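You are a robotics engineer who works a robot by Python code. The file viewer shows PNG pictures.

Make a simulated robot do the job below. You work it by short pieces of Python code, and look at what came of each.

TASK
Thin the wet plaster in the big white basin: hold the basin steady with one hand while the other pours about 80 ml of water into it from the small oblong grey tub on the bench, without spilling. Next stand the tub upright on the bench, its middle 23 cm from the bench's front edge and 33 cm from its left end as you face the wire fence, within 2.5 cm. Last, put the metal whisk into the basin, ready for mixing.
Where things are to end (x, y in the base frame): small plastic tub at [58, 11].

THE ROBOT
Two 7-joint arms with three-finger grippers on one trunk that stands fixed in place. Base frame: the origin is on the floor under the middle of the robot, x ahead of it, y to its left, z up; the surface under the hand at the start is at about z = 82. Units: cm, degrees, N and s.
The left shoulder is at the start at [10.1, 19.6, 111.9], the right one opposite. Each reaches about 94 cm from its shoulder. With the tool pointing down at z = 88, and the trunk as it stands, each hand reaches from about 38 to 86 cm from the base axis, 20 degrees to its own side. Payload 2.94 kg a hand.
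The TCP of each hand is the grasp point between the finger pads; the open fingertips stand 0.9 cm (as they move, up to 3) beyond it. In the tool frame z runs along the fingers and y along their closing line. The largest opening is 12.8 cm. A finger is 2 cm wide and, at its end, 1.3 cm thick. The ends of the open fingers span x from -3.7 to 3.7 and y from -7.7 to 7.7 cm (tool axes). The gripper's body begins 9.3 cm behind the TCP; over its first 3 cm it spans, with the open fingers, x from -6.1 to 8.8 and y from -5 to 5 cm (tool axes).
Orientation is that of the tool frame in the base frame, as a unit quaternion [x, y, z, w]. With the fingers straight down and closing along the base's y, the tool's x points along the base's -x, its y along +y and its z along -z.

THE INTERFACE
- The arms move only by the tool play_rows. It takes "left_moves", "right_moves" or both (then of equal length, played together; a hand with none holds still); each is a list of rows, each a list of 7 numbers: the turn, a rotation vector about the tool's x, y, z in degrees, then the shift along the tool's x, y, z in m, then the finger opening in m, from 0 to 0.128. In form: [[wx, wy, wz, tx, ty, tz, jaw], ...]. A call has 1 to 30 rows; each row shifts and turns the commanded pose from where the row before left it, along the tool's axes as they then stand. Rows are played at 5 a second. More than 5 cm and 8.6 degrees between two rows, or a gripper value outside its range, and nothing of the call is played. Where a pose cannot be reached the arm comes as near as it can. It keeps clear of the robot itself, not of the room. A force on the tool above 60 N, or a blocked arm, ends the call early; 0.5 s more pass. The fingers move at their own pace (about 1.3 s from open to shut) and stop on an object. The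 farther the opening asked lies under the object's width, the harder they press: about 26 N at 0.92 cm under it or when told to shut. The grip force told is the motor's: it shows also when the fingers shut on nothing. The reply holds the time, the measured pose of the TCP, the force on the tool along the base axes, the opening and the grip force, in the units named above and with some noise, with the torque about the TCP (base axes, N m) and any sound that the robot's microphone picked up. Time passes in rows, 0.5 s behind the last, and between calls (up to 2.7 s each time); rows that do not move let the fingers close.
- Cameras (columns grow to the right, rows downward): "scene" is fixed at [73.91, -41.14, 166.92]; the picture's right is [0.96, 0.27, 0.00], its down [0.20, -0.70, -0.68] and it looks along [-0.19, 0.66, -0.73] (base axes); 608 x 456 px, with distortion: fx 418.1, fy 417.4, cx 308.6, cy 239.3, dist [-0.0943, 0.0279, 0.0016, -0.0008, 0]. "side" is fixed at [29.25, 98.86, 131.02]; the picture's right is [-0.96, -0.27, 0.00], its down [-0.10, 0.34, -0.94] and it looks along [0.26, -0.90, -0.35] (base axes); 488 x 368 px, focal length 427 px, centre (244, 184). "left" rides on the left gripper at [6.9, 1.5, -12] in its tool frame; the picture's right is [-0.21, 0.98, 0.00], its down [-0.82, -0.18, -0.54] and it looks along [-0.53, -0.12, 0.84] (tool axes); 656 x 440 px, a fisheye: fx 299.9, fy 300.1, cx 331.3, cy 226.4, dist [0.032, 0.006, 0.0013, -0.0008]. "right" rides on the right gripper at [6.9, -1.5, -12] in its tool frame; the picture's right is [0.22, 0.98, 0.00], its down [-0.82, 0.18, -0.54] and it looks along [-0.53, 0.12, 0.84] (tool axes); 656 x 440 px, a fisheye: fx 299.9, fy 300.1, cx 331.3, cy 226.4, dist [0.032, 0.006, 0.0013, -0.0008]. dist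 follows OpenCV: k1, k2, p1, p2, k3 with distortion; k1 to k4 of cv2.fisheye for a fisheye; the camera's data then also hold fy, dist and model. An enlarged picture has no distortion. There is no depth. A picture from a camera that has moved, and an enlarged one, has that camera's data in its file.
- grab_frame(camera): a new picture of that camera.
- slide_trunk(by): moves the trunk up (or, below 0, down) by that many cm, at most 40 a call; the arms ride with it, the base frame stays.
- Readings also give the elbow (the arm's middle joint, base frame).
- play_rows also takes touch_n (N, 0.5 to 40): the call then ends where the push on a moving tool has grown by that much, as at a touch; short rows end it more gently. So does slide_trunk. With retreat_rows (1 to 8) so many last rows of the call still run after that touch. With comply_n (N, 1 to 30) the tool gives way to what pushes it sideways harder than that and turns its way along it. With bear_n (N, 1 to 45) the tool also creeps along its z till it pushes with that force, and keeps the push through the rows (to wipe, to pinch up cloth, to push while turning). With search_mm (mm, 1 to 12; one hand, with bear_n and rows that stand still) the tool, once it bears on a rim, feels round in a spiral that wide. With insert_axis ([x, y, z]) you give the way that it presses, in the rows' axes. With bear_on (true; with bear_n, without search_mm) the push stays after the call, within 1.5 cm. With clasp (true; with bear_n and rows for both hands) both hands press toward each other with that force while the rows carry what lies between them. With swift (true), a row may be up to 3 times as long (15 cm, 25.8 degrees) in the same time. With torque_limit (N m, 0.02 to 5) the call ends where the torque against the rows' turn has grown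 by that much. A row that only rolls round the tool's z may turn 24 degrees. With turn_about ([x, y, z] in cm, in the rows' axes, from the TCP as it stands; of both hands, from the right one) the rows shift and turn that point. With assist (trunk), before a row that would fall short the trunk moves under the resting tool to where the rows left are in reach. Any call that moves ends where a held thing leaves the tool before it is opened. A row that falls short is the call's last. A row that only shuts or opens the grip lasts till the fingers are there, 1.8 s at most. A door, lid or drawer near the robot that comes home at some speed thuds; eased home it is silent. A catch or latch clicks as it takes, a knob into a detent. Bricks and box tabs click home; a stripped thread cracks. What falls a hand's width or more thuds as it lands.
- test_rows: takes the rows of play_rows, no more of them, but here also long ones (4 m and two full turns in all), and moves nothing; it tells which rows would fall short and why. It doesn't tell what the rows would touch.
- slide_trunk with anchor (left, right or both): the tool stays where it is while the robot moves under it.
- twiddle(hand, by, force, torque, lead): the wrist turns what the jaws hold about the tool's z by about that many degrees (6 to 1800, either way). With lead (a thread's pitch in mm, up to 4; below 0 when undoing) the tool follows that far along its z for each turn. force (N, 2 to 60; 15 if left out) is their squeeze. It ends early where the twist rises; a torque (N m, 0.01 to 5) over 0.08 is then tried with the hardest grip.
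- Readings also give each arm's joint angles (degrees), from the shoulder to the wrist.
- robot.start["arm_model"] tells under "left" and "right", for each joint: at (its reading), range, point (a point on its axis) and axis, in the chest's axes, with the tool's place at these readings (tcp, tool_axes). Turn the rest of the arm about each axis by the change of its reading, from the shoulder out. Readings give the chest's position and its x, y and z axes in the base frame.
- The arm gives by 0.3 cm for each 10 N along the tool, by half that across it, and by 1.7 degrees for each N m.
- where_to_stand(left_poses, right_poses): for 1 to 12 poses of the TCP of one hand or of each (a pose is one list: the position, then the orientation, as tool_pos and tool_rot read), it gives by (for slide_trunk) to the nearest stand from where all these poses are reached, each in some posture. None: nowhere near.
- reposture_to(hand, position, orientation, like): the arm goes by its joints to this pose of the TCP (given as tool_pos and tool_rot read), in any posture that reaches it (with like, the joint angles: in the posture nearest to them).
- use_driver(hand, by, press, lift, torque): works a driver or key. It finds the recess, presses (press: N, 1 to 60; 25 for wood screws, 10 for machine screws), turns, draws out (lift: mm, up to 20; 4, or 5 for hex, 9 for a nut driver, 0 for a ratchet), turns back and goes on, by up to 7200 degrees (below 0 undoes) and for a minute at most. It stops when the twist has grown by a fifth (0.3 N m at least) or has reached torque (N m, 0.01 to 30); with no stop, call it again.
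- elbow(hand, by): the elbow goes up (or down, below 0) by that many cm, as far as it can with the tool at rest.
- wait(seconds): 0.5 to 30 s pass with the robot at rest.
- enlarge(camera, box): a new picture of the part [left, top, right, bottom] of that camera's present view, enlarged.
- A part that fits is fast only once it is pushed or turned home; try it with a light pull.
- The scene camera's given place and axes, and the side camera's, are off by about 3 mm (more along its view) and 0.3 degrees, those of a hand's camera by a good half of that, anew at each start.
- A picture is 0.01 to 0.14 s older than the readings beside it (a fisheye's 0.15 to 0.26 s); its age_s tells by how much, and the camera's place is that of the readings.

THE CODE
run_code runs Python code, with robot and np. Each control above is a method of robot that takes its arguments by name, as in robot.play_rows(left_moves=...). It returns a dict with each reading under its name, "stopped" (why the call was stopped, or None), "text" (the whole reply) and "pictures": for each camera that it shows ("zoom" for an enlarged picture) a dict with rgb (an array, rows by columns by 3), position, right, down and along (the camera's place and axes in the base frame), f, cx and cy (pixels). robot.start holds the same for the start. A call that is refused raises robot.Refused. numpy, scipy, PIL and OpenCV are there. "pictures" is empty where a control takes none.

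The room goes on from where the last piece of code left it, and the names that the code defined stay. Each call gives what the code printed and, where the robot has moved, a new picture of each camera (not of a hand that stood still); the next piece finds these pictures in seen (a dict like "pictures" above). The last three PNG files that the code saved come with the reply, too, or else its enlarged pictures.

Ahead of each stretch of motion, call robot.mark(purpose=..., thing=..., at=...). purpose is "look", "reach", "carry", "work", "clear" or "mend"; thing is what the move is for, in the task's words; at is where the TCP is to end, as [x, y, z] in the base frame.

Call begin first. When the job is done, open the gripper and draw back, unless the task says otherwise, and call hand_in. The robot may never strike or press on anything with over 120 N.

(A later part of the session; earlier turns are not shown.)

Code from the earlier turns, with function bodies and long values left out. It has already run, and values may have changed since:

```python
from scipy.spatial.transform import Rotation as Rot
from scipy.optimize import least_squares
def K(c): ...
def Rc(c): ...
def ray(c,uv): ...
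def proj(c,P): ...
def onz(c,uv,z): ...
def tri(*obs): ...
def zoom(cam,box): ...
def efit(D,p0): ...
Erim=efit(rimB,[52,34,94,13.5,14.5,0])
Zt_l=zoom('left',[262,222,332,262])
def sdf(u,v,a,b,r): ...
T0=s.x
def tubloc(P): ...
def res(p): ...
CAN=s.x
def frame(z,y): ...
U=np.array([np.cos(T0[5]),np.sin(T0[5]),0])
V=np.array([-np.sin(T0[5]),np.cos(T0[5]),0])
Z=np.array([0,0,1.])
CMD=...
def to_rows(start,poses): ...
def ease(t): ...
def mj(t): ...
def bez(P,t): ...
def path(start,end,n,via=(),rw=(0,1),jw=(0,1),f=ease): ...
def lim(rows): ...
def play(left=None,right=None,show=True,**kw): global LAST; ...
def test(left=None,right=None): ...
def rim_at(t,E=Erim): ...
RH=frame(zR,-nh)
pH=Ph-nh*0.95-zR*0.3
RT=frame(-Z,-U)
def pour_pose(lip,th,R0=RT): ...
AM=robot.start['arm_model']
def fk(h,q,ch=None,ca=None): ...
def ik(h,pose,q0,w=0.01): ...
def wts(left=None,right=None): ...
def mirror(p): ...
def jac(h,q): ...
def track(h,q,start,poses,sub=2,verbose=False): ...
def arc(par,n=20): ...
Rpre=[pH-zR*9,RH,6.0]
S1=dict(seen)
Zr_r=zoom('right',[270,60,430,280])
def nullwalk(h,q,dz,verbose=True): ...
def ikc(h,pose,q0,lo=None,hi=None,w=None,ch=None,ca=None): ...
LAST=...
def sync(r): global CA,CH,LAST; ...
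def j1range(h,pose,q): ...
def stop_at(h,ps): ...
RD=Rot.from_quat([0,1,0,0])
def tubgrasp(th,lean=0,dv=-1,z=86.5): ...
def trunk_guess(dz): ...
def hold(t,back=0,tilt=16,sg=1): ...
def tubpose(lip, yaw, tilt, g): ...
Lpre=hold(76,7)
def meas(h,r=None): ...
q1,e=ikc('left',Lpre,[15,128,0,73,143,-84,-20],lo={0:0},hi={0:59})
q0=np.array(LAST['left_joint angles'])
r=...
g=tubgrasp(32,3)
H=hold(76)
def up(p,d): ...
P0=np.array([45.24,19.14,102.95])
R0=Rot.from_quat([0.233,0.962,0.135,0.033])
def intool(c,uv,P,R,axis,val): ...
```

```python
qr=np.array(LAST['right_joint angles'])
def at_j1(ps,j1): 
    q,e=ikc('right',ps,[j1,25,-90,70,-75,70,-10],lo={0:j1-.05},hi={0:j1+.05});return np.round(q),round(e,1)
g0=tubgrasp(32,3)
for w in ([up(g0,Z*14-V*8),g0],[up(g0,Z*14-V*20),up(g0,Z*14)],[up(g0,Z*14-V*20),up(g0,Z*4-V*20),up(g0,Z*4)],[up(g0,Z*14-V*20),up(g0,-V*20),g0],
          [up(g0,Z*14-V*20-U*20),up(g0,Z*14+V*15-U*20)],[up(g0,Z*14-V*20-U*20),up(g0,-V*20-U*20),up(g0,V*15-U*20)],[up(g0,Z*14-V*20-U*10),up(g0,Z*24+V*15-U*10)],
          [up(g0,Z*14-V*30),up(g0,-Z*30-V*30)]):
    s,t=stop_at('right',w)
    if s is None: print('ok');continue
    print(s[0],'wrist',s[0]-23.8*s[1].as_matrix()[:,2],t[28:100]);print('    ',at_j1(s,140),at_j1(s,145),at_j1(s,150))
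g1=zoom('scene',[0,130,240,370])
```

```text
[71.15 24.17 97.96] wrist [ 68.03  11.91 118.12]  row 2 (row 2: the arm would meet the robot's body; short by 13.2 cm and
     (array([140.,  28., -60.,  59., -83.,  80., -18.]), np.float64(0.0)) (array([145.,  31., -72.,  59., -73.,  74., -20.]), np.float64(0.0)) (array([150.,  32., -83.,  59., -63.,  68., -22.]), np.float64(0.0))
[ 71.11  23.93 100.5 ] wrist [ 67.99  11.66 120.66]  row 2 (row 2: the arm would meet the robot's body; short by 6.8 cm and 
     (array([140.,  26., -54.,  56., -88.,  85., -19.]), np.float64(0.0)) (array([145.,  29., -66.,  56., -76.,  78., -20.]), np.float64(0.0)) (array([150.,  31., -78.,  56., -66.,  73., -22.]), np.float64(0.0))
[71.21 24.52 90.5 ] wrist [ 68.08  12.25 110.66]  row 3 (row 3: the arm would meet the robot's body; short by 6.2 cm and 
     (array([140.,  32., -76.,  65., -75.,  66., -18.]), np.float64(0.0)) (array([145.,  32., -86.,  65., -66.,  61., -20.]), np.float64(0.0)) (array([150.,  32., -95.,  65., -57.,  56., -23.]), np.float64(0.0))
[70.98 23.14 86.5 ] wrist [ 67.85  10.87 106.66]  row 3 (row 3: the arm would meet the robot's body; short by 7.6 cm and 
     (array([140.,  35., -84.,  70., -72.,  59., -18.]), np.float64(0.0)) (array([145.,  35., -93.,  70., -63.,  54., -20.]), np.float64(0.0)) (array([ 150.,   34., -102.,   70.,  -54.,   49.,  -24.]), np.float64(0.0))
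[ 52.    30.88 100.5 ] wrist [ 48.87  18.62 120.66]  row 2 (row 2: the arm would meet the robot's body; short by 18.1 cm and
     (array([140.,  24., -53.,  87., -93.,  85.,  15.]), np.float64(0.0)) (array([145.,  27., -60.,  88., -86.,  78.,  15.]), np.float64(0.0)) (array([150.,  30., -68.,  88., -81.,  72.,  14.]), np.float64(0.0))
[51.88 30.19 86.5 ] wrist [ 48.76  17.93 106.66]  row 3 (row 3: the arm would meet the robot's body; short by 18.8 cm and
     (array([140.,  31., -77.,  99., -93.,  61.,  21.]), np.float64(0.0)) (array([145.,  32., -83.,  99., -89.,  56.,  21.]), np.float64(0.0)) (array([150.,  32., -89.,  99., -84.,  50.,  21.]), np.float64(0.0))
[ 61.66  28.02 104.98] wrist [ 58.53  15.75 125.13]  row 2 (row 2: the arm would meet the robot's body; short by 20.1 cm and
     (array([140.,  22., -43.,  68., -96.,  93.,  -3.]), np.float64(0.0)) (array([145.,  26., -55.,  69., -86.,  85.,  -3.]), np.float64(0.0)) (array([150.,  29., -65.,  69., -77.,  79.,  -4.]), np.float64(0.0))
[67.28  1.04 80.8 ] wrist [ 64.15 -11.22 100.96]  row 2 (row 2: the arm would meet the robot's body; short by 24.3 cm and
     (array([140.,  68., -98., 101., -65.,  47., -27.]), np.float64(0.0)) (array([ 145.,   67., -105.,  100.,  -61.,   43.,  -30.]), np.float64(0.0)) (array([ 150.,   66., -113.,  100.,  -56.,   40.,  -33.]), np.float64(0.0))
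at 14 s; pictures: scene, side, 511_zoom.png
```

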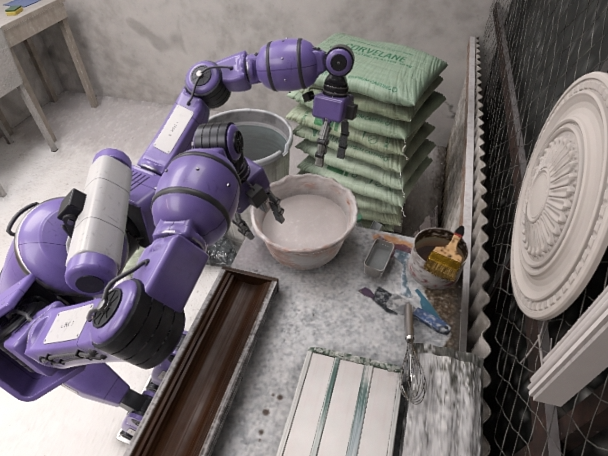

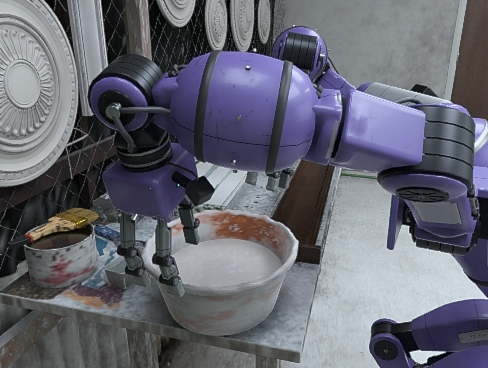

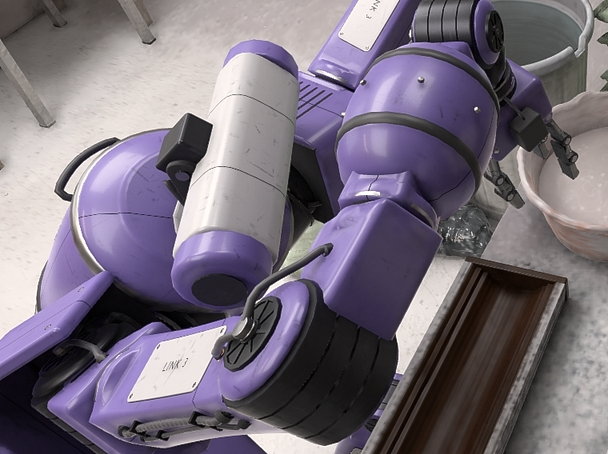

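```python
def tubgraspL(th,lean,dv=0,z=86.5,sg=-1):
    t=np.radians(th);R=Rot.from_rotvec(-V*np.radians(lean))*frame(-Z*np.cos(t)+V*np.sin(t),sg*U)
    return [np.array([T0[0],T0[1],z])+V*dv,R,8.0]
def short(h,ps,other=None):
    a={h+'_moves':to_rows(CMD[h],ps)}
    if other is not None:
        o='right' if h=='left' else 'left';a[o+'_moves']=to_rows(CMD[o],[other]*len(ps))
    return robot.test_rows(**a)['text'].replace('hand would fall short: ','').split('; with assist')[0].split('; another')[0]
RHold=[pH,RH,6]
print('right hold',short('right',[RHold]))
for th in (0,-10,-20):
    for lean in (0,4,8):
        g=tubgraspL(th,lean);print('L',th,lean,short('left',[up(g,Z*14-U*3),g],RHold))
for th,lean,dv in ((40,5,-2.5),(45,5,-2.5),(45,8,-3),(50,5,-3)):
    g=tubgrasp(th,lean,dv);print('R',th,lean,dv,short('right',[up(g,Z*14-V*4),g],H))
def trunk_guess(dz):
    th0=np.arccos(.7589);th=np.arccos(.7589+dz/180);return np.array([10.23+26*(th-th0),0,98.16+dz]),Rot.from_euler('y',th).as_matrix()
for dz in (0,-3,-6,-9):
    ch,ca=trunk_guess(dz)
    for th,lean in ((-10,0),(-10,4),(-10,8)):
        g=tubgraspL(th,lean);o=[]
        for ps in (g,up(g,Z*6-U*1),up(g,Z*13.5-U*2.5)):
            q,e=ikc('left',ps,[30,140,20,60,135,-90,80],w=[.003]+[.0003]*6,ch=ch,ca=ca);o.append((np.round(q[[0,1,5]]),round(e,1)))
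        print(dz,th,lean,o)
```

```text
right hold every row is in reach
L 0 0 left row 1, 2 (row 1: the arm would meet the robot's body; short by 2.0 cm and 7.0 degrees; the last pose is in reach with the trunk moved by 10.0 cm
L 0 4 left row 2 (row 2: the arm would meet the robot's body; short by 14.2 cm and 1.0 degrees; the last pose is in reach with the trunk moved by 5.0 cm
L 0 8 left row 2 (row 2: the arm would meet the robot's body; short by 5.9 cm and 0.0 degrees; the last pose is in reach with the trunk moved by -5.0 cm
L -10 0 left row 1, 2 (row 1: the arm would meet the robot's body; short by 2.6 cm and 10.0 degrees; the last pose is in reach with the trunk moved by 10.0 cm
L -10 4 left row 1, 2 (row 1: the arm would meet the robot's body; short by 0.6 cm and 2.0 degrees; the last pose is in reach with the trunk moved by 5.0 cm
L -10 8 left row 2 (row 2: the arm would meet the robot's body; short by 7.0 cm and 0.0 degrees; the last pose is in reach with the trunk moved by -5.0 cm
L -20 0 left row 1, 2 (row 1: the arm would meet the robot's body; short by 4.3 cm and 16.0 degrees
L -20 4 left row 1, 2 (row 1: the arm would meet the robot's body; short by 1.9 cm and 7.0 degrees; the last pose is in reach with the trunk moved by -10.0 cm
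L -20 8 left row 2 (row 2: the arm would meet the robot's body; short by 10.4 cm and 0.0 degrees; the last pose is in reach with the trunk moved by 5.0 cm
R 40 5 -2.5 right row 2 (row 2: the arm would meet the robot's body; short by 7.6 cm and 0.0 degrees
R 45 5 -2.5 right row 2 (row 2: the arm would meet the robot's body; short by 7.1 cm and 0.0 degrees
R 45 8 -3 right row 2 (row 2: the arm would meet the robot's body; short by 6.1 cm and 0.0 degrees
R 50 5 -3 right row 2 (row 2: the arm would meet the robot's body; short by 10.9 cm and 0.0 degrees
0 -10 0 [(array([-26., 147., -85.]), np.float64(0.0)), (array([-20., 147., -91.]), np.float64(0.0)), (array([ -18.,  147., -103.]), np.float64(0.0))]
0 -10 4 [(array([-17., 147., -76.]), np.float64(0.0)), (array([-11., 147., -83.]), np.float64(0.0)), (array([ -7., 147., -93.]), np.float64(0.0))]
0 -10 8 [(array([-10., 147., -69.]), np.float64(0.0)), (array([ -4., 147., -75.]), np.float64(0.0)), (array([  1., 147., -85.]), np.float64(0.0))]
-3 -10 0 [(array([-19., 147., -87.]), np.float64(0.0)), (array([-15., 147., -95.]), np.float64(0.0)), (array([ -21.,  147., -111.]), np.float64(0.0))]
-3 -10 4 [(array([-11., 147., -79.]), np.float64(0.0)), (array([ -6., 147., -86.]), np.float64(0.0)), (array([ -5., 147., -98.]), np.float64(0.0))]
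-3 -10 8 [(array([ -4., 147., -72.]), np.float64(0.0)), (array([  1., 147., -79.]), np.float64(0.0)), (array([  4., 147., -90.]), np.float64(0.0))]
-6 -10 0 [(array([-14., 147., -90.]), np.float64(0.0)), (array([ -12.,  147., -100.]), np.float64(0.0)), (array([ -19.,  147., -115.]), np.float64(0.6))]
-6 -10 4 [(array([ -5., 147., -82.]), np.float64(0.0)), (array([ -2., 147., -91.]), np.float64(0.0)), (array([  -5.,  147., -105.]), np.float64(0.0))]
-6 -10 8 [(array([  1., 147., -75.]), np.float64(0.0)), (array([  5., 147., -83.]), np.float64(0.0)), (array([  5., 147., -96.]), np.float64(0.0))]
-9 -10 0 [(array([ -9., 147., -94.]), np.float64(0.0)), (array([ -12.,  147., -106.]), np.float64(0.0)), (array([ -10.,  147., -115.]), np.float64(1.4))]
-9 -10 4 [(array([ -1., 147., -86.]), np.float64(0.0)), (array([ -0., 147., -96.]), np.float64(0.0)), (array([ -13.,  147., -115.]), np.float64(0.1))]
-9 -10 8 [(array([  6., 147., -79.]), np.float64(0.0)), (array([  8., 147., -88.]), np.float64(0.0)), (array([   4.,  147., -102.]), np.float64(0.0))]
at 14 s; pictures: scene, side
```

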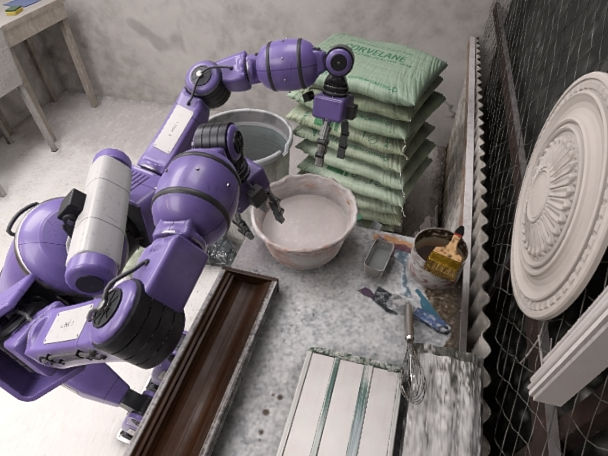

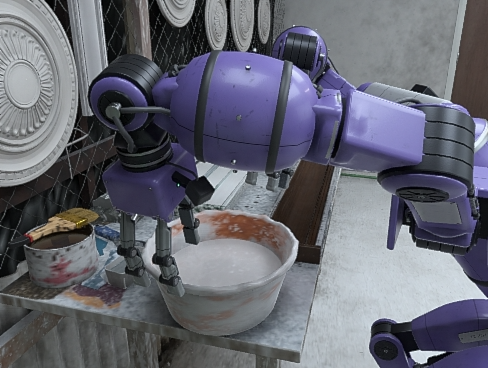

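```python
def ext(h,ps,seed,j,sign,**kw):
    q=np.array(seed,float)
    for k in range(4):
        t=q.copy();t[j]+=sign*15;w=np.full(7,.0003);w[j]=.01
        q,e=ikc2(h,ps,q,t,w,**kw)
    return np.round(q),round(e,2)
def ikc2(h,pose,q0,t,w,lo=None,hi=None,ch=None,ca=None):
    l,u=np.array(AM[h]['range']).T.copy()
    for k,v in (lo or {}).items(): l[k]=v
    for k,v in (hi or {}).items(): u[k]=v
    def res(q):
        p,R,_=fk(h,q,ch,ca);return np.r_[p-pose[0],(R*pose[1].inv()).as_rotvec(degrees=True)*.5,w*(q-t)]
    s=least_squares(res,np.clip(q0,l+.01,u-.01),bounds=(l,u));return s.x,np.linalg.norm(s.fun[:6])
for w in ([[60,40,100],[80,32,100]],[[60,40,100],[60,40,87],[80,32,87]],[[60,40,100],[56,35,87],[58,0,87]],[[60,40,100],[56,35,100],[58,0,100]]):
    s,t=stop_at('left',[[np.array(p,float),RT,8] for p in w]);print('L',s[0],ext('left',s,[0,145,20,60,135,-90,80],0,1),t[28:90])
for w in ([[56,42,98],[30,42,98]],[[56,50,92],[30,50,92]],[[56,33,100],[30,33,100]]):
    s,t=stop_at('left',[[np.array(p,float),RT,8] for p in w]);print('L in',s[0],ext('left',s,[60,145,-30,80,145,-90,80],0,-1),t[28:90])
for w in ([[55,-10,100],[65,-20,90],[65,-20,50]],[[55,-10,100],[70,-10,95],[70,-10,50]],[[55,-10,100],[65,0,95],[65,0,50]]):
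    s,t=stop_at('right',[[np.array(p,float),RD,8] for p in w]);print('R',s[0],ext('right',s,[150,50,-90,70,-77,70,-60],0,1),t[28:90])
for th,lean in ((0,4),(0,8),(-10,8)):
    g=tubgraspL(th,lean);print('L alone',th,lean,short('left',[up(g,Z*14-U*3),g]))
```

```text
L [ 68.21  36.72 100.  ] (array([ -3., 147.,  38.,  56., 133., -96.,  87.]), np.float64(0.01)) row 2 (row 2: the arm would meet the robot's body; short by 12
L [67.09 37.16 87.  ] (array([ -0., 147.,  18.,  74., 141., -73.,  87.]), np.float64(0.01)) row 3 (row 3: the arm would meet the robot's body; short by 13
L [56.93 18.77 87.  ] (array([ 10., 147.,  32., 106., 132., -68., 122.]), np.float64(0.01)) row 3 (row 3: the arm would meet the other arm; short by 18.8 
L [ 57.17  14.48 100.  ] (array([  4., 147.,  56.,  92., 132., -91., 127.]), np.float64(0.01)) row 3 (row 3: the arm would meet the other arm; short by 14.5 
L in [47.2 42.  98. ] (array([ 62., 147., -26., 105., 139., -82.,  86.]), np.float64(0.01)) row 2 (row 2: the arm would meet the robot's body; short by 17
L in [46.2 50.  92. ] (array([ 60., 147., -41., 103., 139., -72.,  73.]), np.float64(0.01)) row 2 (row 2: the arm would meet the robot's body; short by 16
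L in [ 44.6  33.  100. ] (array([ 65., 147., -14., 114., 141., -85., 101.]), np.float64(0.01)) row 2 (row 2: the arm would meet the robot's body; short by 14
R [ 65.  -20.   69.7] (array([ 161.,   61., -147.,   99.,  -57.,   46., -140.]), np.float64(0.0))  row 3 (row 3: the arm would meet the robot's body; short by 1
R [ 70.  -10.   72.9] (array([ 162.,   44., -147.,   85.,  -39.,   50., -145.]), np.float64(0.0))  row 3 (row 3: the arm would meet the robot's body; short by 2
R [65.   0.  70.9] (array([ 164.,   32., -147.,   90.,  -34.,   42., -135.]), np.float64(0.0))  row 3 (row 3: the arm would meet the robot's body; short by 2
L alone 0 4 left row 2 (row 2: the arm would meet the robot's body; short by 14.2 cm and 1.0 degrees; the last pose is in reach with the trunk moved by 5.0 cm
L alone 0 8 left row 2 (row 2: the arm would meet the robot's body; short by 5.9 cm and 0.0 degrees; the last pose is in reach with the trunk moved by -5.0 cm
L alone -10 8 left row 2 (row 2: the arm would meet the robot's body; short by 7.0 cm and 0.0 degrees; the last pose is in reach with the trunk moved by -5.0 cm
at 14 s; pictures: scene, side
```

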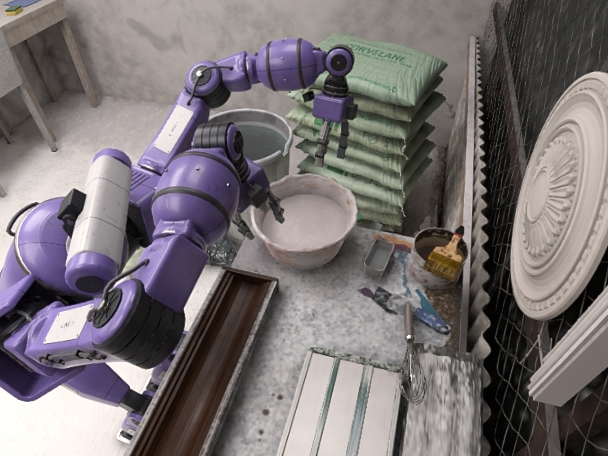

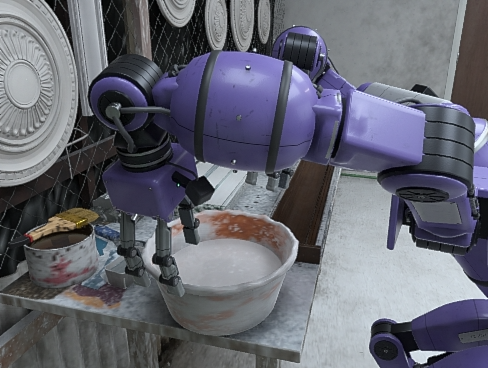

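```python
LLO={0:0,5:-113};LHI={0:58,1:146.5};RLO={0:147,1:35};RHI={0:169,5:113}
def feasL(ps,ch=None,ca=None):
    q,e=ikc('left',ps,[25,140,10,70,135,-90,80],lo=LLO,hi=LHI,w=[.001]*7,ch=ch,ca=ca);return np.round(q),round(e,1)
def feasR(ps,ch=None,ca=None,j7=0):
    q,e=ikc('right',ps,[158,40,-85,80,-70,70,j7],lo=RLO,hi=RHI,w=[.001]*7,ch=ch,ca=ca);return np.round(q),round(e,1)
def rolled(g,deg): return [g[0],Rot.from_rotvec(-V*np.radians(deg))*g[1],g[2]]
WB=np.array([81.59,19.68,83.43]);WN=np.array([82.87,8.79,86.23]);WT=np.array([85.18,-6.83,89.7]);WA=(WT-WB)/np.linalg.norm(WT-WB)
def whiskpose(p,a,roll,mis,sg):
    # a: butt->tip; roll about a; mis: wrist leans toward the balloon
    d=-Z+a*a[2];d/=np.linalg.norm(d);d=Rot.from_rotvec(a*np.radians(roll)).apply(d)
    z=d*np.cos(np.radians(mis))-a*np.sin(np.radians(mis))
    return [np.array(p)-z*1.2,frame(z,sg*np.cross(z,a)),5]
print(WA)
for dz in (-6,-8,-10):
    ch,ca=trunk_guess(dz);print('=====',dz)
    g=tubgraspL(-4,6.5)
    for nm,ps in (('grasp',g),('l6',up(g,Z*6)),('l10',rolled(up(g,Z*10-U*.7),2)),('l13',rolled(up(g,Z*13.5-U*1.5),4)),('over',up(g,Z*14-U*10)),('p0',tubpose([57,36,100],0,0,g)),('p12',tubpose([56,36,96],0,12,g)),('p45',tubpose([55,36,95],0,45,g)),('p55',tubpose([55,36,95],0,55,g)),('pl+',tubpose([58.8,16,100],0,0,g)),('pl',tubpose([58.8,16,86],0,0,g)),('pl-30',tubpose([61.2,14.9,86],-30,0,g))):
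        print(nm,feasL(ps,ch,ca))
    for t in (-122,-110,-100): print('hold',t,feasR(hold(t,0,20,-1),ch,ca,-50))
    for roll in (35,45):
        for mis in (0,10):
            ps=whiskpose(WB+WA*7.5,WA,roll,mis,1);print('whisk',roll,mis,ps[0]-23.8*ps[1].as_matrix()[:,2],feasR(ps,ch,ca,-120))
```

```text
[ 0.13 -0.96  0.23]
===== -6
grasp (array([  0., 146.,  32.,  68., 138., -77.,  92.]), np.float64(0.2))
l6 (array([  0., 146.,  40.,  61., 135., -86.,  92.]), np.float64(0.4))
l10 (array([  2., 146.,  43.,  58., 133., -91.,  92.]), np.float64(0.0))
l13 (array([  5., 146.,  43.,  57., 133., -93.,  92.]), np.float64(0.0))
over (array([ 30., 146.,  15.,  75., 143., -90.,  92.]), np.float64(0.0))
p0 (array([ 46., 143.,  10.,  91., 142., -90., 100.]), np.float64(0.0))
p12 (array([ 52., 135.,   4.,  94., 146., -88., 100.]), np.float64(0.0))
p45 (array([ 38., 108.,  30.,  83., 151., -99., 109.]), np.float64(0.0))
p55 (array([ 35., 106.,  31.,  80., 158., -98., 107.]), np.float64(0.0))
pl+ (array([  5., 146.,  71.,  89., 129., -95., 133.]), np.float64(0.0))
pl (array([ 10., 146.,  48., 106., 129., -71., 133.]), np.float64(0.0))
pl-30 (array([  9., 146.,  47., 104., 134., -72., 100.]), np.float64(0.0))
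hold -122 (array([167.,  40., -79., 104., -67.,  75., -51.]), np.float64(0.0))
hold -110 (array([162.,  42., -77., 101., -66.,  77., -69.]), np.float64(0.0))
hold -100 (array([158.,  42., -75.,  96., -64.,  79., -85.]), np.float64(0.0))
whisk 35 0 [ 67.73  15.15 105.08] (array([ 169.,   35., -123.,   93., -110.,   56., -172.]), np.float64(10.3))
whisk 35 10 [ 68.53  10.92 105.77] (array([ 169.,   35., -126.,   91., -110.,   45., -172.]), np.float64(9.8))
whisk 45 0 [ 64.51  14.07 102.35] (array([ 169.,   35., -124.,   93., -116.,   55., -172.]), np.float64(6.7))
whisk 45 10 [ 65.35   9.86 103.08] (array([ 169.,   35., -127.,   92., -116.,   45., -172.]), np.float64(6.2))
===== -8
grasp (array([  2., 146.,  34.,  66., 138., -80.,  92.]), np.float64(0.0))
l6 (array([  0., 146.,  45.,  58., 133., -91.,  92.]), np.float64(0.1))
l10 (array([  2., 146.,  47.,  55., 131., -94.,  92.]), np.float64(0.0))
l13 (array([  5., 146.,  48.,  54., 130., -97.,  92.]), np.float64(0.0))
over (array([ 31., 146.,  17.,  72., 143., -94.,  92.]), np.float64(0.0))
p0 (array([ 47., 144.,  10.,  88., 142., -93., 100.]), np.float64(0.0))
p12 (array([ 53., 136.,   5.,  91., 146., -91., 101.]), np.float64(0.0))
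p45 (array([  42.,  110.,   30.,   81.,  152., -101.,  110.]), np.float64(0.0))
p55 (array([  38.,  107.,   31.,   79.,  159., -100.,  109.]), np.float64(0.0))
pl+ (array([   2.,  146.,   79.,   86.,  126., -101.,  135.]), np.float64(0.0))
pl (array([ 13., 146.,  47., 105., 131., -73., 133.]), np.float64(0.0))
pl-30 (array([ 12., 146.,  47., 103., 135., -74.,  99.]), np.float64(0.0))
hold -122 (array([169.,  40., -78., 102., -65.,  77., -52.]), np.float64(0.0))
hold -110 (array([164.,  42., -76.,  99., -64.,  79., -70.]), np.float64(0.0))
hold -100 (array([160.,  42., -74.,  94., -63.,  81., -85.]), np.float64(0.0))
whisk 35 0 [ 67.73  15.15 105.08] (array([ 169.,   35., -120.,   92., -110.,   60., -172.]), np.float64(10.9))
whisk 35 10 [ 68.53  10.92 105.77] (array([ 169.,   37., -122.,   93., -111.,   50., -172.]), np.float64(10.6))
whisk 45 0 [ 64.51  14.07 102.35] (array([ 169.,   35., -121.,   93., -116.,   59., -172.]), np.float64(7.3))
whisk 45 10 [ 65.35   9.86 103.08] (array([ 169.,   38., -122.,   93., -118.,   49., -172.]), np.float64(7.1))
===== -10
grasp (array([  5., 146.,  34.,  65., 137., -83.,  92.]), np.float64(0.0))
l6 (array([  0., 146.,  49.,  55., 130., -95.,  93.]), np.float64(0.0))
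l10 (array([  2., 146.,  53.,  52., 128., -99.,  93.]), np.float64(0.0))
l13 (array([   3.,  146.,   57.,   50.,  125., -102.,   93.]), np.float64(0.0))
over (array([ 32., 146.,  20.,  69., 142., -97.,  92.]), np.float64(0.0))
p0 (array([ 48., 145.,  11.,  85., 143., -95.,  99.]), np.float64(0.0))
p12 (array([ 54., 137.,   7.,  89., 147., -94., 101.]), np.float64(0.0))
p45 (array([  45.,  112.,   28.,   80.,  154., -102.,  111.]), np.float64(0.0))
p55 (array([  41.,  109.,   31.,   77.,  160., -101.,  111.]), np.float64(0.0))
pl+ (array([   0.,  146.,   86.,   84.,  124., -105.,  136.]), np.float64(0.4))
pl (array([ 16., 146.,  48., 104., 132., -76., 132.]), np.float64(0.0))
pl-30 (array([ 15., 146.,  47., 101., 136., -77.,  99.]), np.float64(0.0))
hold -122 (array([169.,  39., -74., 100., -66.,  81., -51.]), np.float64(0.0))
hold -110 (array([166.,  42., -75.,  97., -63.,  81., -70.]), np.float64(0.0))
hold -100 (array([163.,  41., -72.,  92., -62.,  84., -85.]), np.float64(0.0))
whisk 35 0 [ 67.73  15.15 105.08] (array([ 169.,   35., -116.,   92., -111.,   64., -172.]), np.float64(11.6))
whisk 35 10 [ 68.53  10.92 105.77] (array([ 169.,   39., -117.,   94., -113.,   54., -172.]), np.float64(11.4))
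whisk 45 0 [ 64.51  14.07 102.35] (array([ 169.,   35., -118.,   92., -117.,   63., -172.]), np.float64(8.2))
whisk 45 10 [ 65.35   9.86 103.08] (array([ 169.,   40., -119.,   95., -120.,   53., -172.]), np.float64(8.1))
at 14 s; pictures: none, as the robot has not moved
```

```python
def rimdev(P):
    c_,s_=np.cos(Erim[5]),np.sin(Erim[5]);d=P-Erim[:3];u=c_*d[0]+s_*d[1];v=-s_*d[0]+c_*d[1]
    return round(np.degrees(np.arctan2(v/Erim[4],u/Erim[3]))),round((np.hypot(u/Erim[3],v/Erim[4])-1)*14.4,2)
print('outer',[rimdev(onz(Zr_r,uv,93.9)) for uv in [(375,0),(310,80),(260,180),(255,225),(228,300),(220,380),(232,450),(250,505),(300,570)]])
print('inner',[rimdev(onz(Zr_r,uv,93.9)) for uv in [(433,0),(350,100),(300,210),(275,310),(270,380),(275,450)]])
print('far side',[rimdev(onz(Zt_l,uv,93.9)) for uv in [(30,282),(130,296),(197,305),(300,283),(390,254),(450,250),(530,205),(620,172)]])
for uv in ((207,228),(184,232),(238,182),(221,184),(190,290),(170,335)): print(uv,intool(S1['right'],uv,P0,R0,0,1.1))
for uv in ((488,207),(506,212),(448,163),(464,168)): print(uv,intool(S1['right'],uv,P0,R0,0,3.9))
def grip_pts(jaw):
    h=jaw/2;tip=2.5 if jaw>5 else 2.9;P=[]
    for s,xs in ((1,(-3.9,-2.7,-1.5,1.5,2.7,3.9)),(-1,(-1.2,0,1.2))):
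        for x in xs:
            for z in np.arange(tip,-6.6,-.5):
                th=1.3 if z>0 else (1.8 if z>-4 else 2.2)
                P+=[[x,s*h,z],[x,s*(h+th),z]]
    for x in np.linspace(-6.1,8.8,16):
        for y in np.linspace(-5,5,11):
            for z in (-9.3,-10.3,-12.3): P.append([x,y,z])
    return np.array(P)
RIM=np.array([rim_at(t)[0]-rim_at(t)[1]*.6 for t in range(0,360,2)])
from scipy.spatial.distance import cdist
def clear(ps,jaw=None):
    G=grip_pts(jaw or ps[2]);P=ps[0]+ps[1].apply(G);D=cdist(P,RIM).min(1)-.7
    dc=np.hypot(np.maximum(np.hypot(P[:,0]-CAN[0],P[:,1]-CAN[1])-CAN[3],0),np.maximum(P[:,2]-92.3,0))
    return round(D.min(),2),G[D.argmin()],round(dc.min(),2),round(P[:,2].min(),2)
g=tubgraspL(-4,6.5,z=86.7)
for dz in (0,2,4,6,8,10,12): print(dz,clear(up(g,Z*dz),7.4),clear(up(g,Z*dz),5.4)[0])
```

```text
outer [(-152, np.float64(0.02)), (-144, np.float64(0.22)), (-134, np.float64(0.2)), (-130, np.float64(-0.09)), (-121, np.float64(0.1)), (-112, np.float64(0.11)), (-102, np.float64(-0.04)), (-92, np.float64(-0.04)), (-77, np.float64(-0.15))]
inner [(-156, np.float64(-1.07)), (-144, np.float64(-0.92)), (-132, np.float64(-1.1)), (-120, np.float64(-1.25)), (-111, np.float64(-1.34)), (-99, np.float64(-1.29))]
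far side [(-33, np.float64(-0.1)), (-24, np.float64(0.02)), (-19, np.float64(0.26)), (-10, np.float64(-0.08)), (-2, np.float64(-0.34)), (3, np.float64(0.03)), (11, np.float64(-0.25)), (19, np.float64(0.13))]
(207, 228) [ 1.1  -4.16 -4.32]
(184, 232) [ 1.1  -4.79 -4.76]
(238, 182) [ 1.1  -4.09 -0.79]
(221, 184) [ 1.1  -4.69 -1.23]
(190, 290) [ 1.1  -3.71 -7.  ]
(170, 335) [ 1.1  -3.69 -8.41]
(488, 207) [ 3.9   4.13 -4.61]
(506, 212) [ 3.9   4.85 -4.62]
(448, 163) [ 3.9   4.07 -1.01]
(464, 168) [ 3.9   4.82 -1.06]
0 (np.float64(0.9), array([ 2.7,  5.9, -6.5]), np.float64(2.25), np.float64(83.39)) 1.54
2 (np.float64(0.39), array([ 1.5,  5.9, -6. ]), np.float64(2.3), np.float64(85.39)) 1.39
4 (np.float64(0.62), array([ 1.5,  5.9, -4. ]), np.float64(2.3), np.float64(87.39)) 1.62
6 (np.float64(1.24), array([ 1.5,  5.5, -2. ]), np.float64(2.49), np.float64(89.39)) 2.24
8 (np.float64(1.46), array([1.5, 5.5, 0. ]), np.float64(2.6), np.float64(91.39)) 2.46
10 (np.float64(2.18), array([1.5, 5. , 2. ]), np.float64(3.52), np.float64(93.39)) 3.18
12 (np.float64(2.76), array([1.5, 5. , 2.5]), np.float64(5.1), np.float64(95.39)) 3.68
at 14 s; pictures: none, as the robot has not moved
```

```python
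g=tubgraspL(-4,6.5,z=86.7);g[2]=7.4
RHold=hold(-115,0,17,-1)
Lw=[np.array([67.,33,101]),g[1],7.4]
CMD['right']=[Rpre[0],RH,6.0]
Lp=path(CMD['left'],Lw,16);Rp=path(CMD['right'],RHold,16,via=[hold(-115,5,17,-1)[0]],rw=(0,.7))
print(RHold[0],meas('right')[0],Rpre[0]);test(Lp,Rp)
robot.mark(purpose='reach',thing='big white basin',at=[float(x) for x in RHold[0]])
r=play(Lp,Rp);sync(r)
if not r['stopped'] and 'out of reach' not in r['text']:
    robot.mark(purpose='reach',thing='small oblong grey tub',at=[float(x) for x in g[0]])
    r=robot.slide_trunk(by=-8.5,anchor='both');sync(r);print(r['text'])
```

```text
[47.95 20.76 94.19] [ 45.37  19.04 103.01] [ 45.35  19.2  102.84]
{'left_moves': (np.float64(8.2), np.float64(2.0)), 'right_moves': (np.float64(1.0), np.float64(0.9))} every row is in reach
left err [-13.13  16.36  -0.05] [ -5.84  -9.47 -84.11]
right err [-2.37 -1.6   8.4 ] [-0.99  0.3  -6.73]
clock: 15.5
left_tool_pos: [53.87, 49.36, 100.95]
left_tool_rot: [0.04, 0.989, -0.139, -0.009]
left_contact_force: [-0.6, 0.4, 0.1]
left_ft_torque: [0.03, 0.01, 0.02]
left_finger_gap: 8.08
left_gripper_force: 0.1
left_joint angles: [40.5, 130.0, -4.3, 68.1, 141.2, -101.9, -11.1]
left_elbow: [22.36, 48.08, 117.25]
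right_tool_pos: [45.58, 19.16, 102.59]
right_tool_rot: [0.228, 0.964, 0.135, 0.033]
right_contact_force: [0.6, 0.1, -0.4]
right_ft_torque: [0.01, 0.02, 0.0]
right_finger_gap: 5.95
right_gripper_force: 0.0
right_joint angles: [160.9, 40.0, -72.7, 100.3, -65.4, 84.9, -54.1]
right_elbow: [45.62, -19.37, 119.27]
left joints allow a turn about the tool's z of: [170.0, -190.0]
right joints allow a turn about the tool's z of: [230.0, 0.0]
trunk travel left (down, up): [-18.4, 36.3]
chest position: [10.15, -0.01, 98.16]
chest axes: [[0.7594, 0.0, -0.6506], [0.0, 1.0, 0.0], [0.6506, 0.0, 0.7594]]
stops so far: 2
stopped in row 4 (right hand): the arm was blocked (arm near the robot's body); the commanded pose is now the measured one
at 16 s; pictures: scene, right, left, side
```

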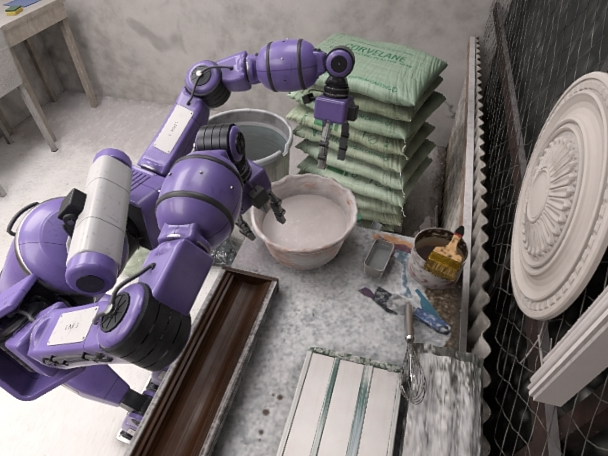

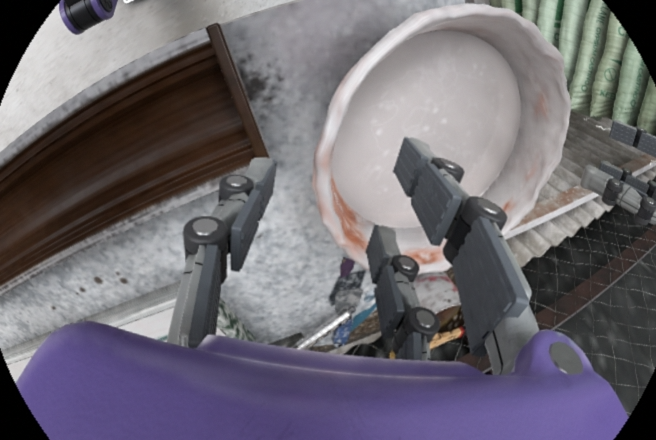

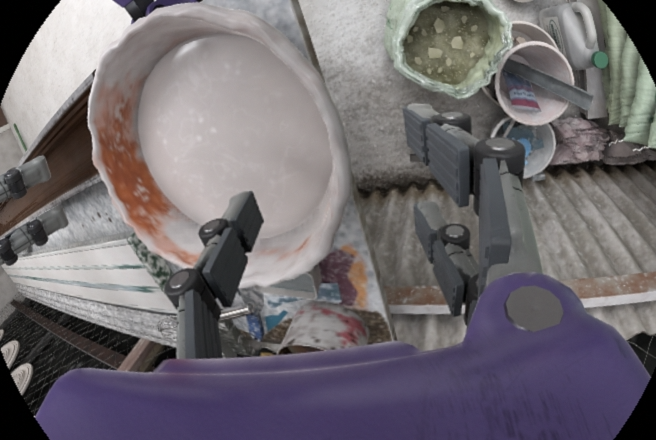

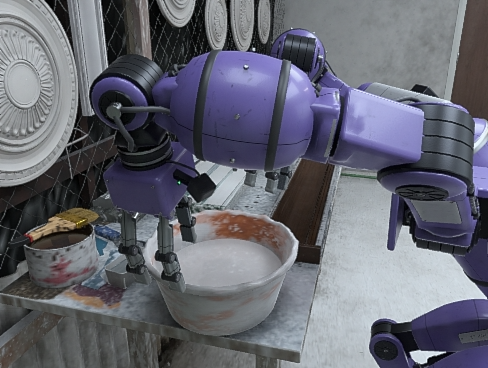

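```python
CMD['left'][2]=8.1
for w in ([[55,-10,100],[65,-20,90],[65,-20,50]],[[55,-10,100],[76,-20,100],[76,-20,50]],[[55,-10,100],[72,-30,100],[72,-30,50]]):
    s,t=stop_at('right',[[np.array(p,float),RD,8] for p in w]);print('R',s[0],ext('right',s,[150,50,-90,70,-77,70,-60],0,1),t[28:90])
# what plain least-motion would have given during the trunk's sinking
q=np.array([144.7,38.4,-85.5,109.0,-77.4,67.7,-51.1])
for dz in np.linspace(15.5,0,12):
    ch,ca=trunk_guess(dz);q,e=ikc('right',[np.array([45.37,19.04,103.01]),RH],q,ch=ch,ca=ca)
print(q)
g1=zoom('scene',[0,200,180,456]);g2=zoom('side',[330,100,488,368])
```

```text
R [ 65.  -20.   69.7] (array([ 161.,   61., -147.,   98.,  -57.,   46., -140.]), np.float64(0.0))  row 3 (row 3: the arm would meet the robot's body; short by 1
R [ 76. -20.  81.] (array([ 162.,   52., -147.,   68.,  -36.,   65., -161.]), np.float64(0.0))  row 3 (row 3: the arm would meet the robot's body; short by 3
R [ 72.  -30.   76.6] (array([ 161.,   66., -147.,   78.,  -47.,   61., -163.]), np.float64(0.0))  row 3 (row 3: the arm would meet the robot's body; short by 2
[162.83  40.6  -74.3  100.42 -63.73  83.74 -53.95]
at 16 s; pictures: scene, side, 548_zoom.png, 549_zoom.png
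```

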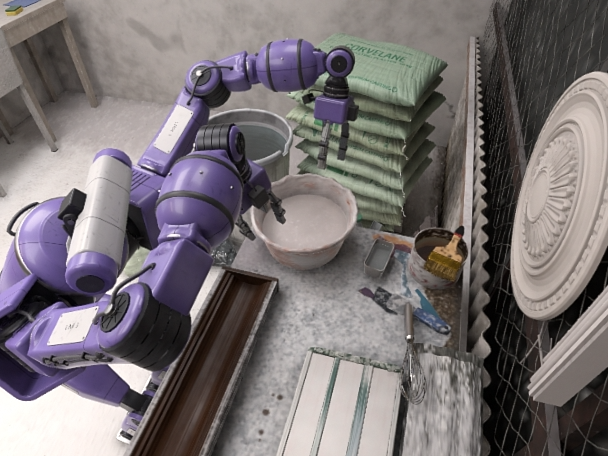

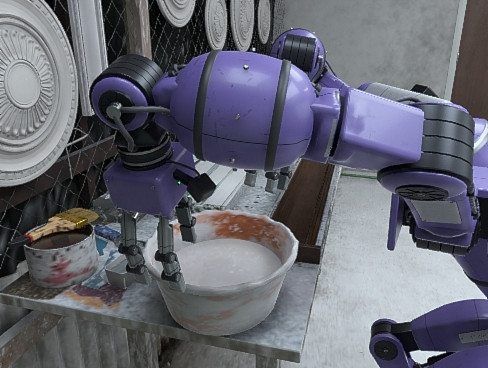

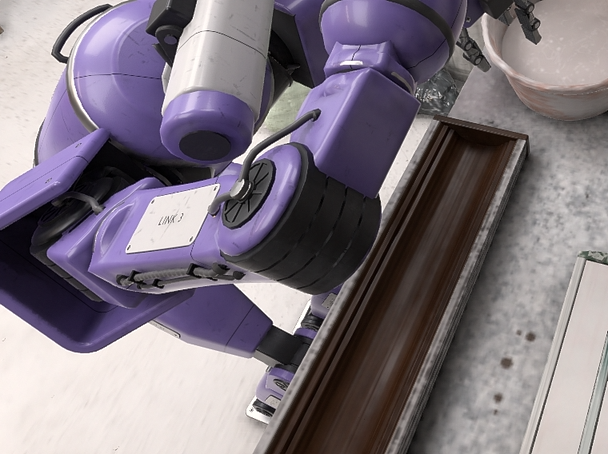

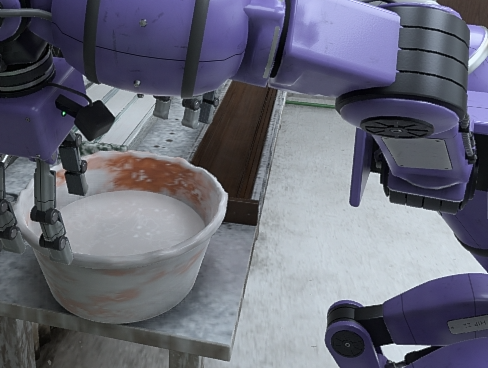

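```python
RLO={0:161.5,1:35}
Lp=path(CMD['left'],Lw,16);Rp=path(CMD['right'],RHold,16,via=[hold(-115,5,17,-1)[0]],rw=(0,.7))
test(Lp,Rp);print(feasR(RHold,j7=-60),feasR(RHold,*trunk_guess(-8.5),j7=-60))
robot.mark(purpose='reach',thing='big white basin',at=[float(x) for x in RHold[0]])
r=play(Lp,Rp);sync(r)
```

```text
{'left_moves': (np.float64(7.9), np.float64(2.0)), 'right_moves': (np.float64(0.9), np.float64(0.8))} every row is in reach
(array([162.,  40., -87., 104., -66.,  69., -63.]), np.float64(0.0)) (array([168.,  40., -78.,  97., -62.,  81., -64.]), np.float64(0.0))
left err [-11.74  14.63  -0.01] [ -5.22  -7.75 -74.37]
right err [-2.01 -1.55  7.61] [-1.07  0.17 -4.98]
clock: 16.9
left_tool_pos: [55.26, 47.63, 100.99]
left_tool_rot: [-0.046, 0.99, -0.131, -0.011]
left_contact_force: [0.0, 0.7, 0.5]
left_ft_torque: [0.0, 0.0, 0.01]
left_finger_gap: 8.08
left_gripper_force: 0.0
left_joint angles: [37.7, 130.3, -0.1, 69.8, 140.8, -99.5, 1.7]
left_elbow: [22.93, 47.92, 117.54]
right_tool_pos: [45.94, 19.21, 101.8]
right_tool_rot: [0.213, 0.967, 0.135, 0.032]
right_contact_force: [0.8, -0.9, 0.0]
right_ft_torque: [0.02, -0.01, 0.02]
right_finger_gap: 5.95
right_gripper_force: 0.0
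right_joint angles: [161.0, 40.4, -74.5, 100.8, -65.0, 82.9, -56.5]
right_elbow: [45.48, -20.09, 119.22]
left joints allow a turn about the tool's z of: [180.0, -180.0]
right joints allow a turn about the tool's z of: [230.0, 0.0]
trunk travel left (down, up): [-18.5, 36.3]
chest position: [10.09, -0.14, 98.14]
chest axes: [[0.7599, 0.0, -0.65], [0.0, 1.0, 0.0], [0.65, 0.0, 0.7599]]
stops so far: 3
stopped in row 5 (right hand): the arm was blocked (arm near the robot's body); the commanded pose is now the measured one
at 17 s; pictures: scene, right, left, side
```

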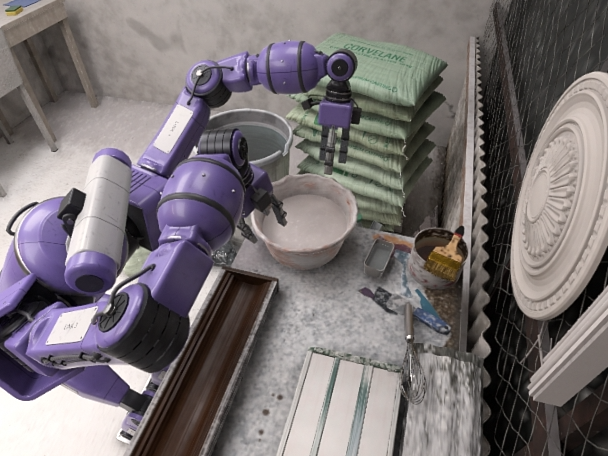

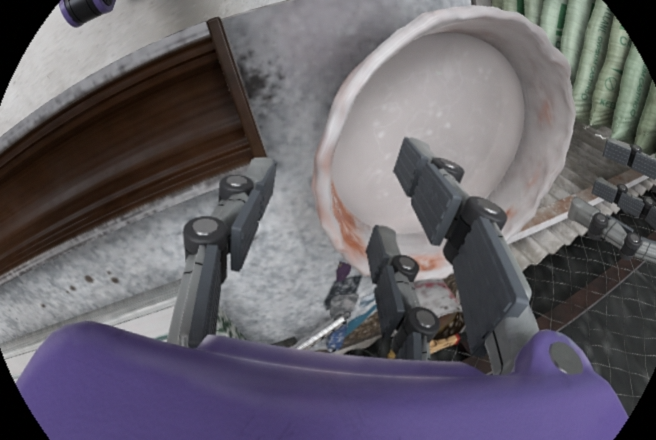

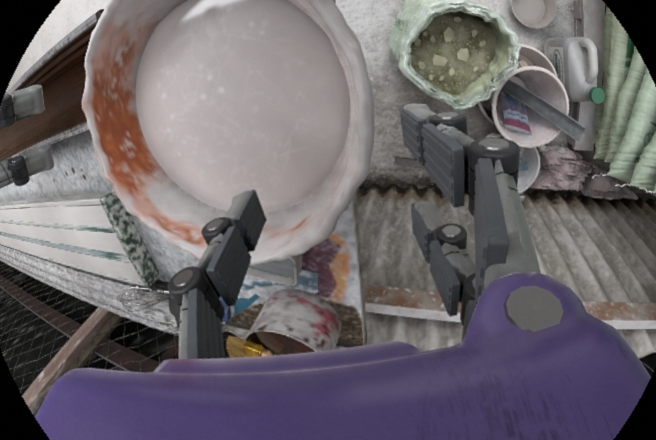

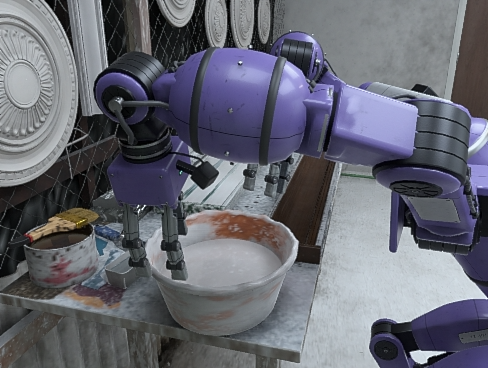

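```python
for h in ('left','right'):
    q=np.array(LAST[h+'_joint angles'])
    for dz in np.linspace(0,-8.5,8):
        ch,ca=trunk_guess(dz);q,e=ikc(h,CMD[h],q,ch=ch,ca=ca)
    print(h,q,e)
robot.mark(purpose='reach',thing='small oblong grey tub',at=[float(x) for x in g[0]])
r=robot.slide_trunk(by=-8.5,anchor='both');sync(r);print(r['text'])
Lpre=rolled(up(g,Z*13.5-U*1.5),4)
print(short('left',[Lpre,up(g,Z*6),g]))
```

```text
left [  40.46  136.87    3.22   57.69  144.08 -111.07   -0.92] 0.0005191920482316981
right [170.    38.35 -68.44  91.18 -60.78  93.39 -57.86] 0.0003937426687047184
clock: 18.9
left_tool_pos: [55.16, 47.63, 101.02]
left_tool_rot: [-0.046, 0.99, -0.131, -0.012]
left_contact_force: [0.3, 0.1, -0.2]
left_ft_torque: [-0.01, 0.01, -0.01]
left_finger_gap: 8.08
left_gripper_force: 0.1
left_joint angles: [44.4, 137.5, 0.5, 58.7, 144.5, -111.7, -0.7]
left_elbow: [25.37, 44.91, 111.32]
right_tool_pos: [45.98, 19.19, 101.84]
right_tool_rot: [0.213, 0.967, 0.135, 0.031]
right_contact_force: [0.0, -0.1, -0.2]
right_ft_torque: [0.01, 0.01, 0.0]
right_finger_gap: 5.95
right_gripper_force: 0.1
right_joint angles: [169.7, 37.4, -65.3, 91.1, -61.7, 95.8, -56.0]
right_elbow: [46.66, -17.87, 111.89]
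trunk travel left (down, up): [-10.0, 44.8]
chest position: [12.97, 0.03, 88.81]
chest axes: [[0.7037, 0.0, -0.7105], [0.0, 1.0, 0.0], [0.7105, 0.0, 0.7037]]
stops so far: 3
every row is in reach
at 19 s; pictures: scene, side
```

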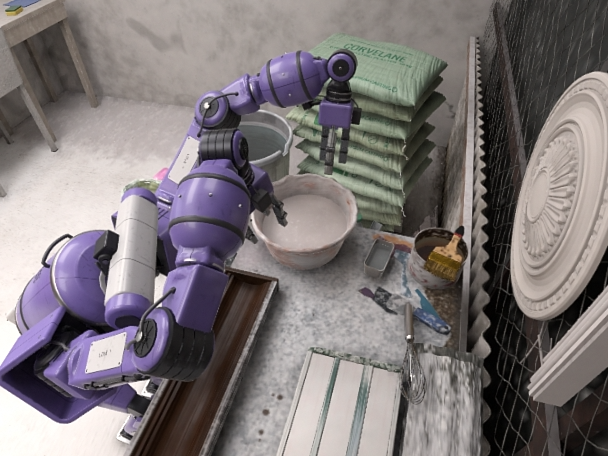

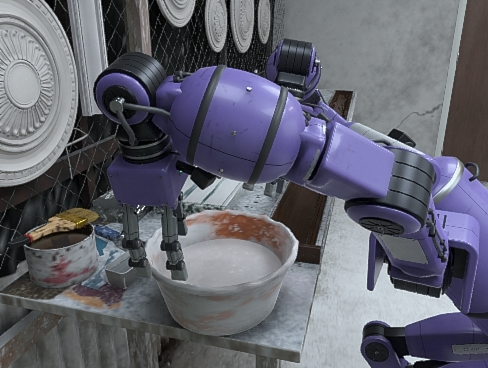

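```python
def jpath(h,q1,n=9):
    q0=np.array(LAST[h+'_joint angles']);off=np.array(LAST[h+'_tool_pos'])-fk(h,q0)[0]
    return [[fk(h,q0+(q1-q0)*t)[0]+off*(1-t),fk(h,q0+(q1-q0)*t)[1],CMD[h][2]] for t in np.linspace(0,1,n)]
def repo(h,ps,q1,show=True):
    r=robot.reposture_to(hand=h,position=[float(x) for x in ps[0]],orientation=[float(x) for x in ps[1].as_quat()],like=[float(x) for x in q1])
    sync(r);CMD[h]=[ps[0],ps[1],CMD[h][2]] if not r['stopped'] else meas(h)
    if show: print(h,'err',meas(h)[0]-ps[0]);print(r['text'])
    return r
Ls=[Lpre,g,Lpre,tubpose([57,36,100],0,0,g),tubpose([56,36,96],0,12,g),tubpose([55,36,95],0,45,g),tubpose([55,36,95],0,55,g),tubpose([57,36,100],0,0,g)]
print(short('left',Ls,RHold))
q1,e=ikc('right',RHold,[168,40,-78,97,-62,81,-64],lo={0:167},hi={0:168.5});print(q1,e)
for p in jpath('right',q1): print(p[0],clear(p))
robot.mark(purpose='reach',thing='big white basin',at=[float(x) for x in RHold[0]])
r=repo('right',RHold,q1)
```

```text
every row is in reach
[168.5   39.45 -76.15  97.59 -62.14  82.2  -62.32] 0.00024094577391713142
[ 45.98  19.19 101.84] (np.float64(5.57), array([ 0. , -3. ,  2.5]), np.float64(31.63), np.float64(98.25))
[ 46.25  19.47 100.92] (np.float64(4.64), array([ 0. , -3. ,  2.5]), np.float64(31.07), np.float64(97.32))
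[46.52 19.73 99.98] (np.float64(3.75), array([ 0. , -3. ,  2.5]), np.float64(30.54), np.float64(96.38))
[46.78 19.96 99.04] (np.float64(2.92), array([ 0. , -3. ,  2.5]), np.float64(30.06), np.float64(95.42))
[47.03 20.17 98.08] (np.float64(2.24), array([ 0. , -3. ,  2.5]), np.float64(29.61), np.float64(94.46))
[47.27 20.35 97.12] (np.float64(1.83), array([ 0. , -3. ,  2.5]), np.float64(29.2), np.float64(93.49))
[47.51 20.51 96.15] (np.float64(1.78), array([ 0., -3.,  2.]), np.float64(28.84), np.float64(92.51))
[47.73 20.65 95.17] (np.float64(1.86), array([ 0., -3.,  1.]), np.float64(28.52), np.float64(91.53))
[47.95 20.76 94.19] (np.float64(1.87), array([-3.9,  3. ,  0.5]), np.float64(28.26), np.float64(90.54))
Traceback (most recent call last):
  File "code55", line 15, in <module>
    r=repo('right',RHold,q1)
  File "code55", line 6, in repo
    r=robot.reposture_to(hand=h,position=[float(x) for x in ps[0]],orientation=[float(x) for x in ps[1].as_quat()],like=[float(x) for x in q1])
Refused: it found no way there; nothing moved
at 19 s; pictures: scene, side
```

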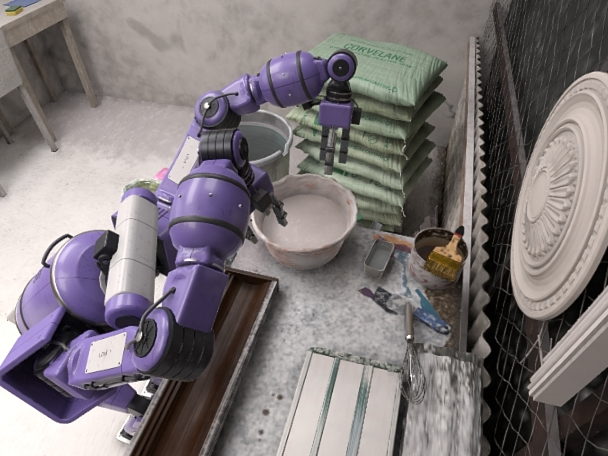

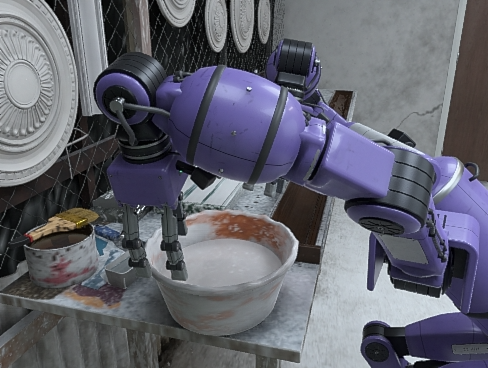

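```python
for w in ([[55,-10,100],[65,-20,90],[65,-20,40]],[[55,-10,100],[76,-20,100],[76,-20,40]],[[55,-10,100],[72,-30,100],[72,-30,40]]):
    s,t=stop_at('right',[[np.array(p,float),RD,8] for p in w]);print('R',None if s is None else (s[0],ext('right',s,[150,50,-90,70,-77,70,-60],0,1)),t[28:90])
for w in ([[60,40,100],[80,32,100]],[[60,40,100],[60,40,87],[80,32,87]]):
    s,t=stop_at('left',[[np.array(p,float),RT,8] for p in w]);print('L',s[0],ext('left',s,[0,145,20,60,135,-90,80],0,1),t[28:90])
for w in ([[56,42,98],[30,42,98]],[[56,50,92],[30,50,92]]):
    s,t=stop_at('left',[[np.array(p,float),RT,8] for p in w]);print('L in',s[0],ext('left',s,[60,145,-30,80,145,-90,80],0,-1),t[28:90])
print(short('right',[RHold]))
```

```text
R (array([ 65., -20.,  60.]), (array([ 167.,   66., -147.,  105.,  -64.,   47., -134.]), np.float64(0.0)))  row 3 (row 3: the arm would meet the robot's body; short by 2
R (array([ 76. , -20. ,  67.9]), (array([ 167.,   56., -147.,   78.,  -42.,   60., -155.]), np.float64(0.0)))  row 3 (row 3: the arm would meet the robot's body; short by 2
R (array([ 72., -30.,  67.]), (array([ 169.,   71., -147.,   86.,  -54.,   61., -157.]), np.float64(0.0)))  row 3 (row 3: the arm would meet the robot's body; short by 2
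L [ 68.3   36.68 100.  ] (array([   1.,  147.,   57.,   44.,  120., -113.,   87.]), np.float64(0.02)) row 2 (row 2: the arm would meet the robot's body; short by 12
L [70.99 35.6  87.  ] (array([  5., 147.,  31.,  62., 135., -89.,  89.]), np.float64(0.01)) row 3 (row 3: the arm would meet the robot's body; short by 9.
L in [51.7 42.  98. ] (array([ 61., 147., -13.,  89., 140., -98.,  85.]), np.float64(0.01)) row 2 (row 2: the arm would meet the robot's body; short by 21
L in [51.7 50.  92. ] (array([ 61., 147., -28.,  88., 140., -88.,  72.]), np.float64(0.01)) row 2 (row 2: the arm would meet the robot's body; short by 21
every row is in reach
at 19 s; pictures: scene, side
```

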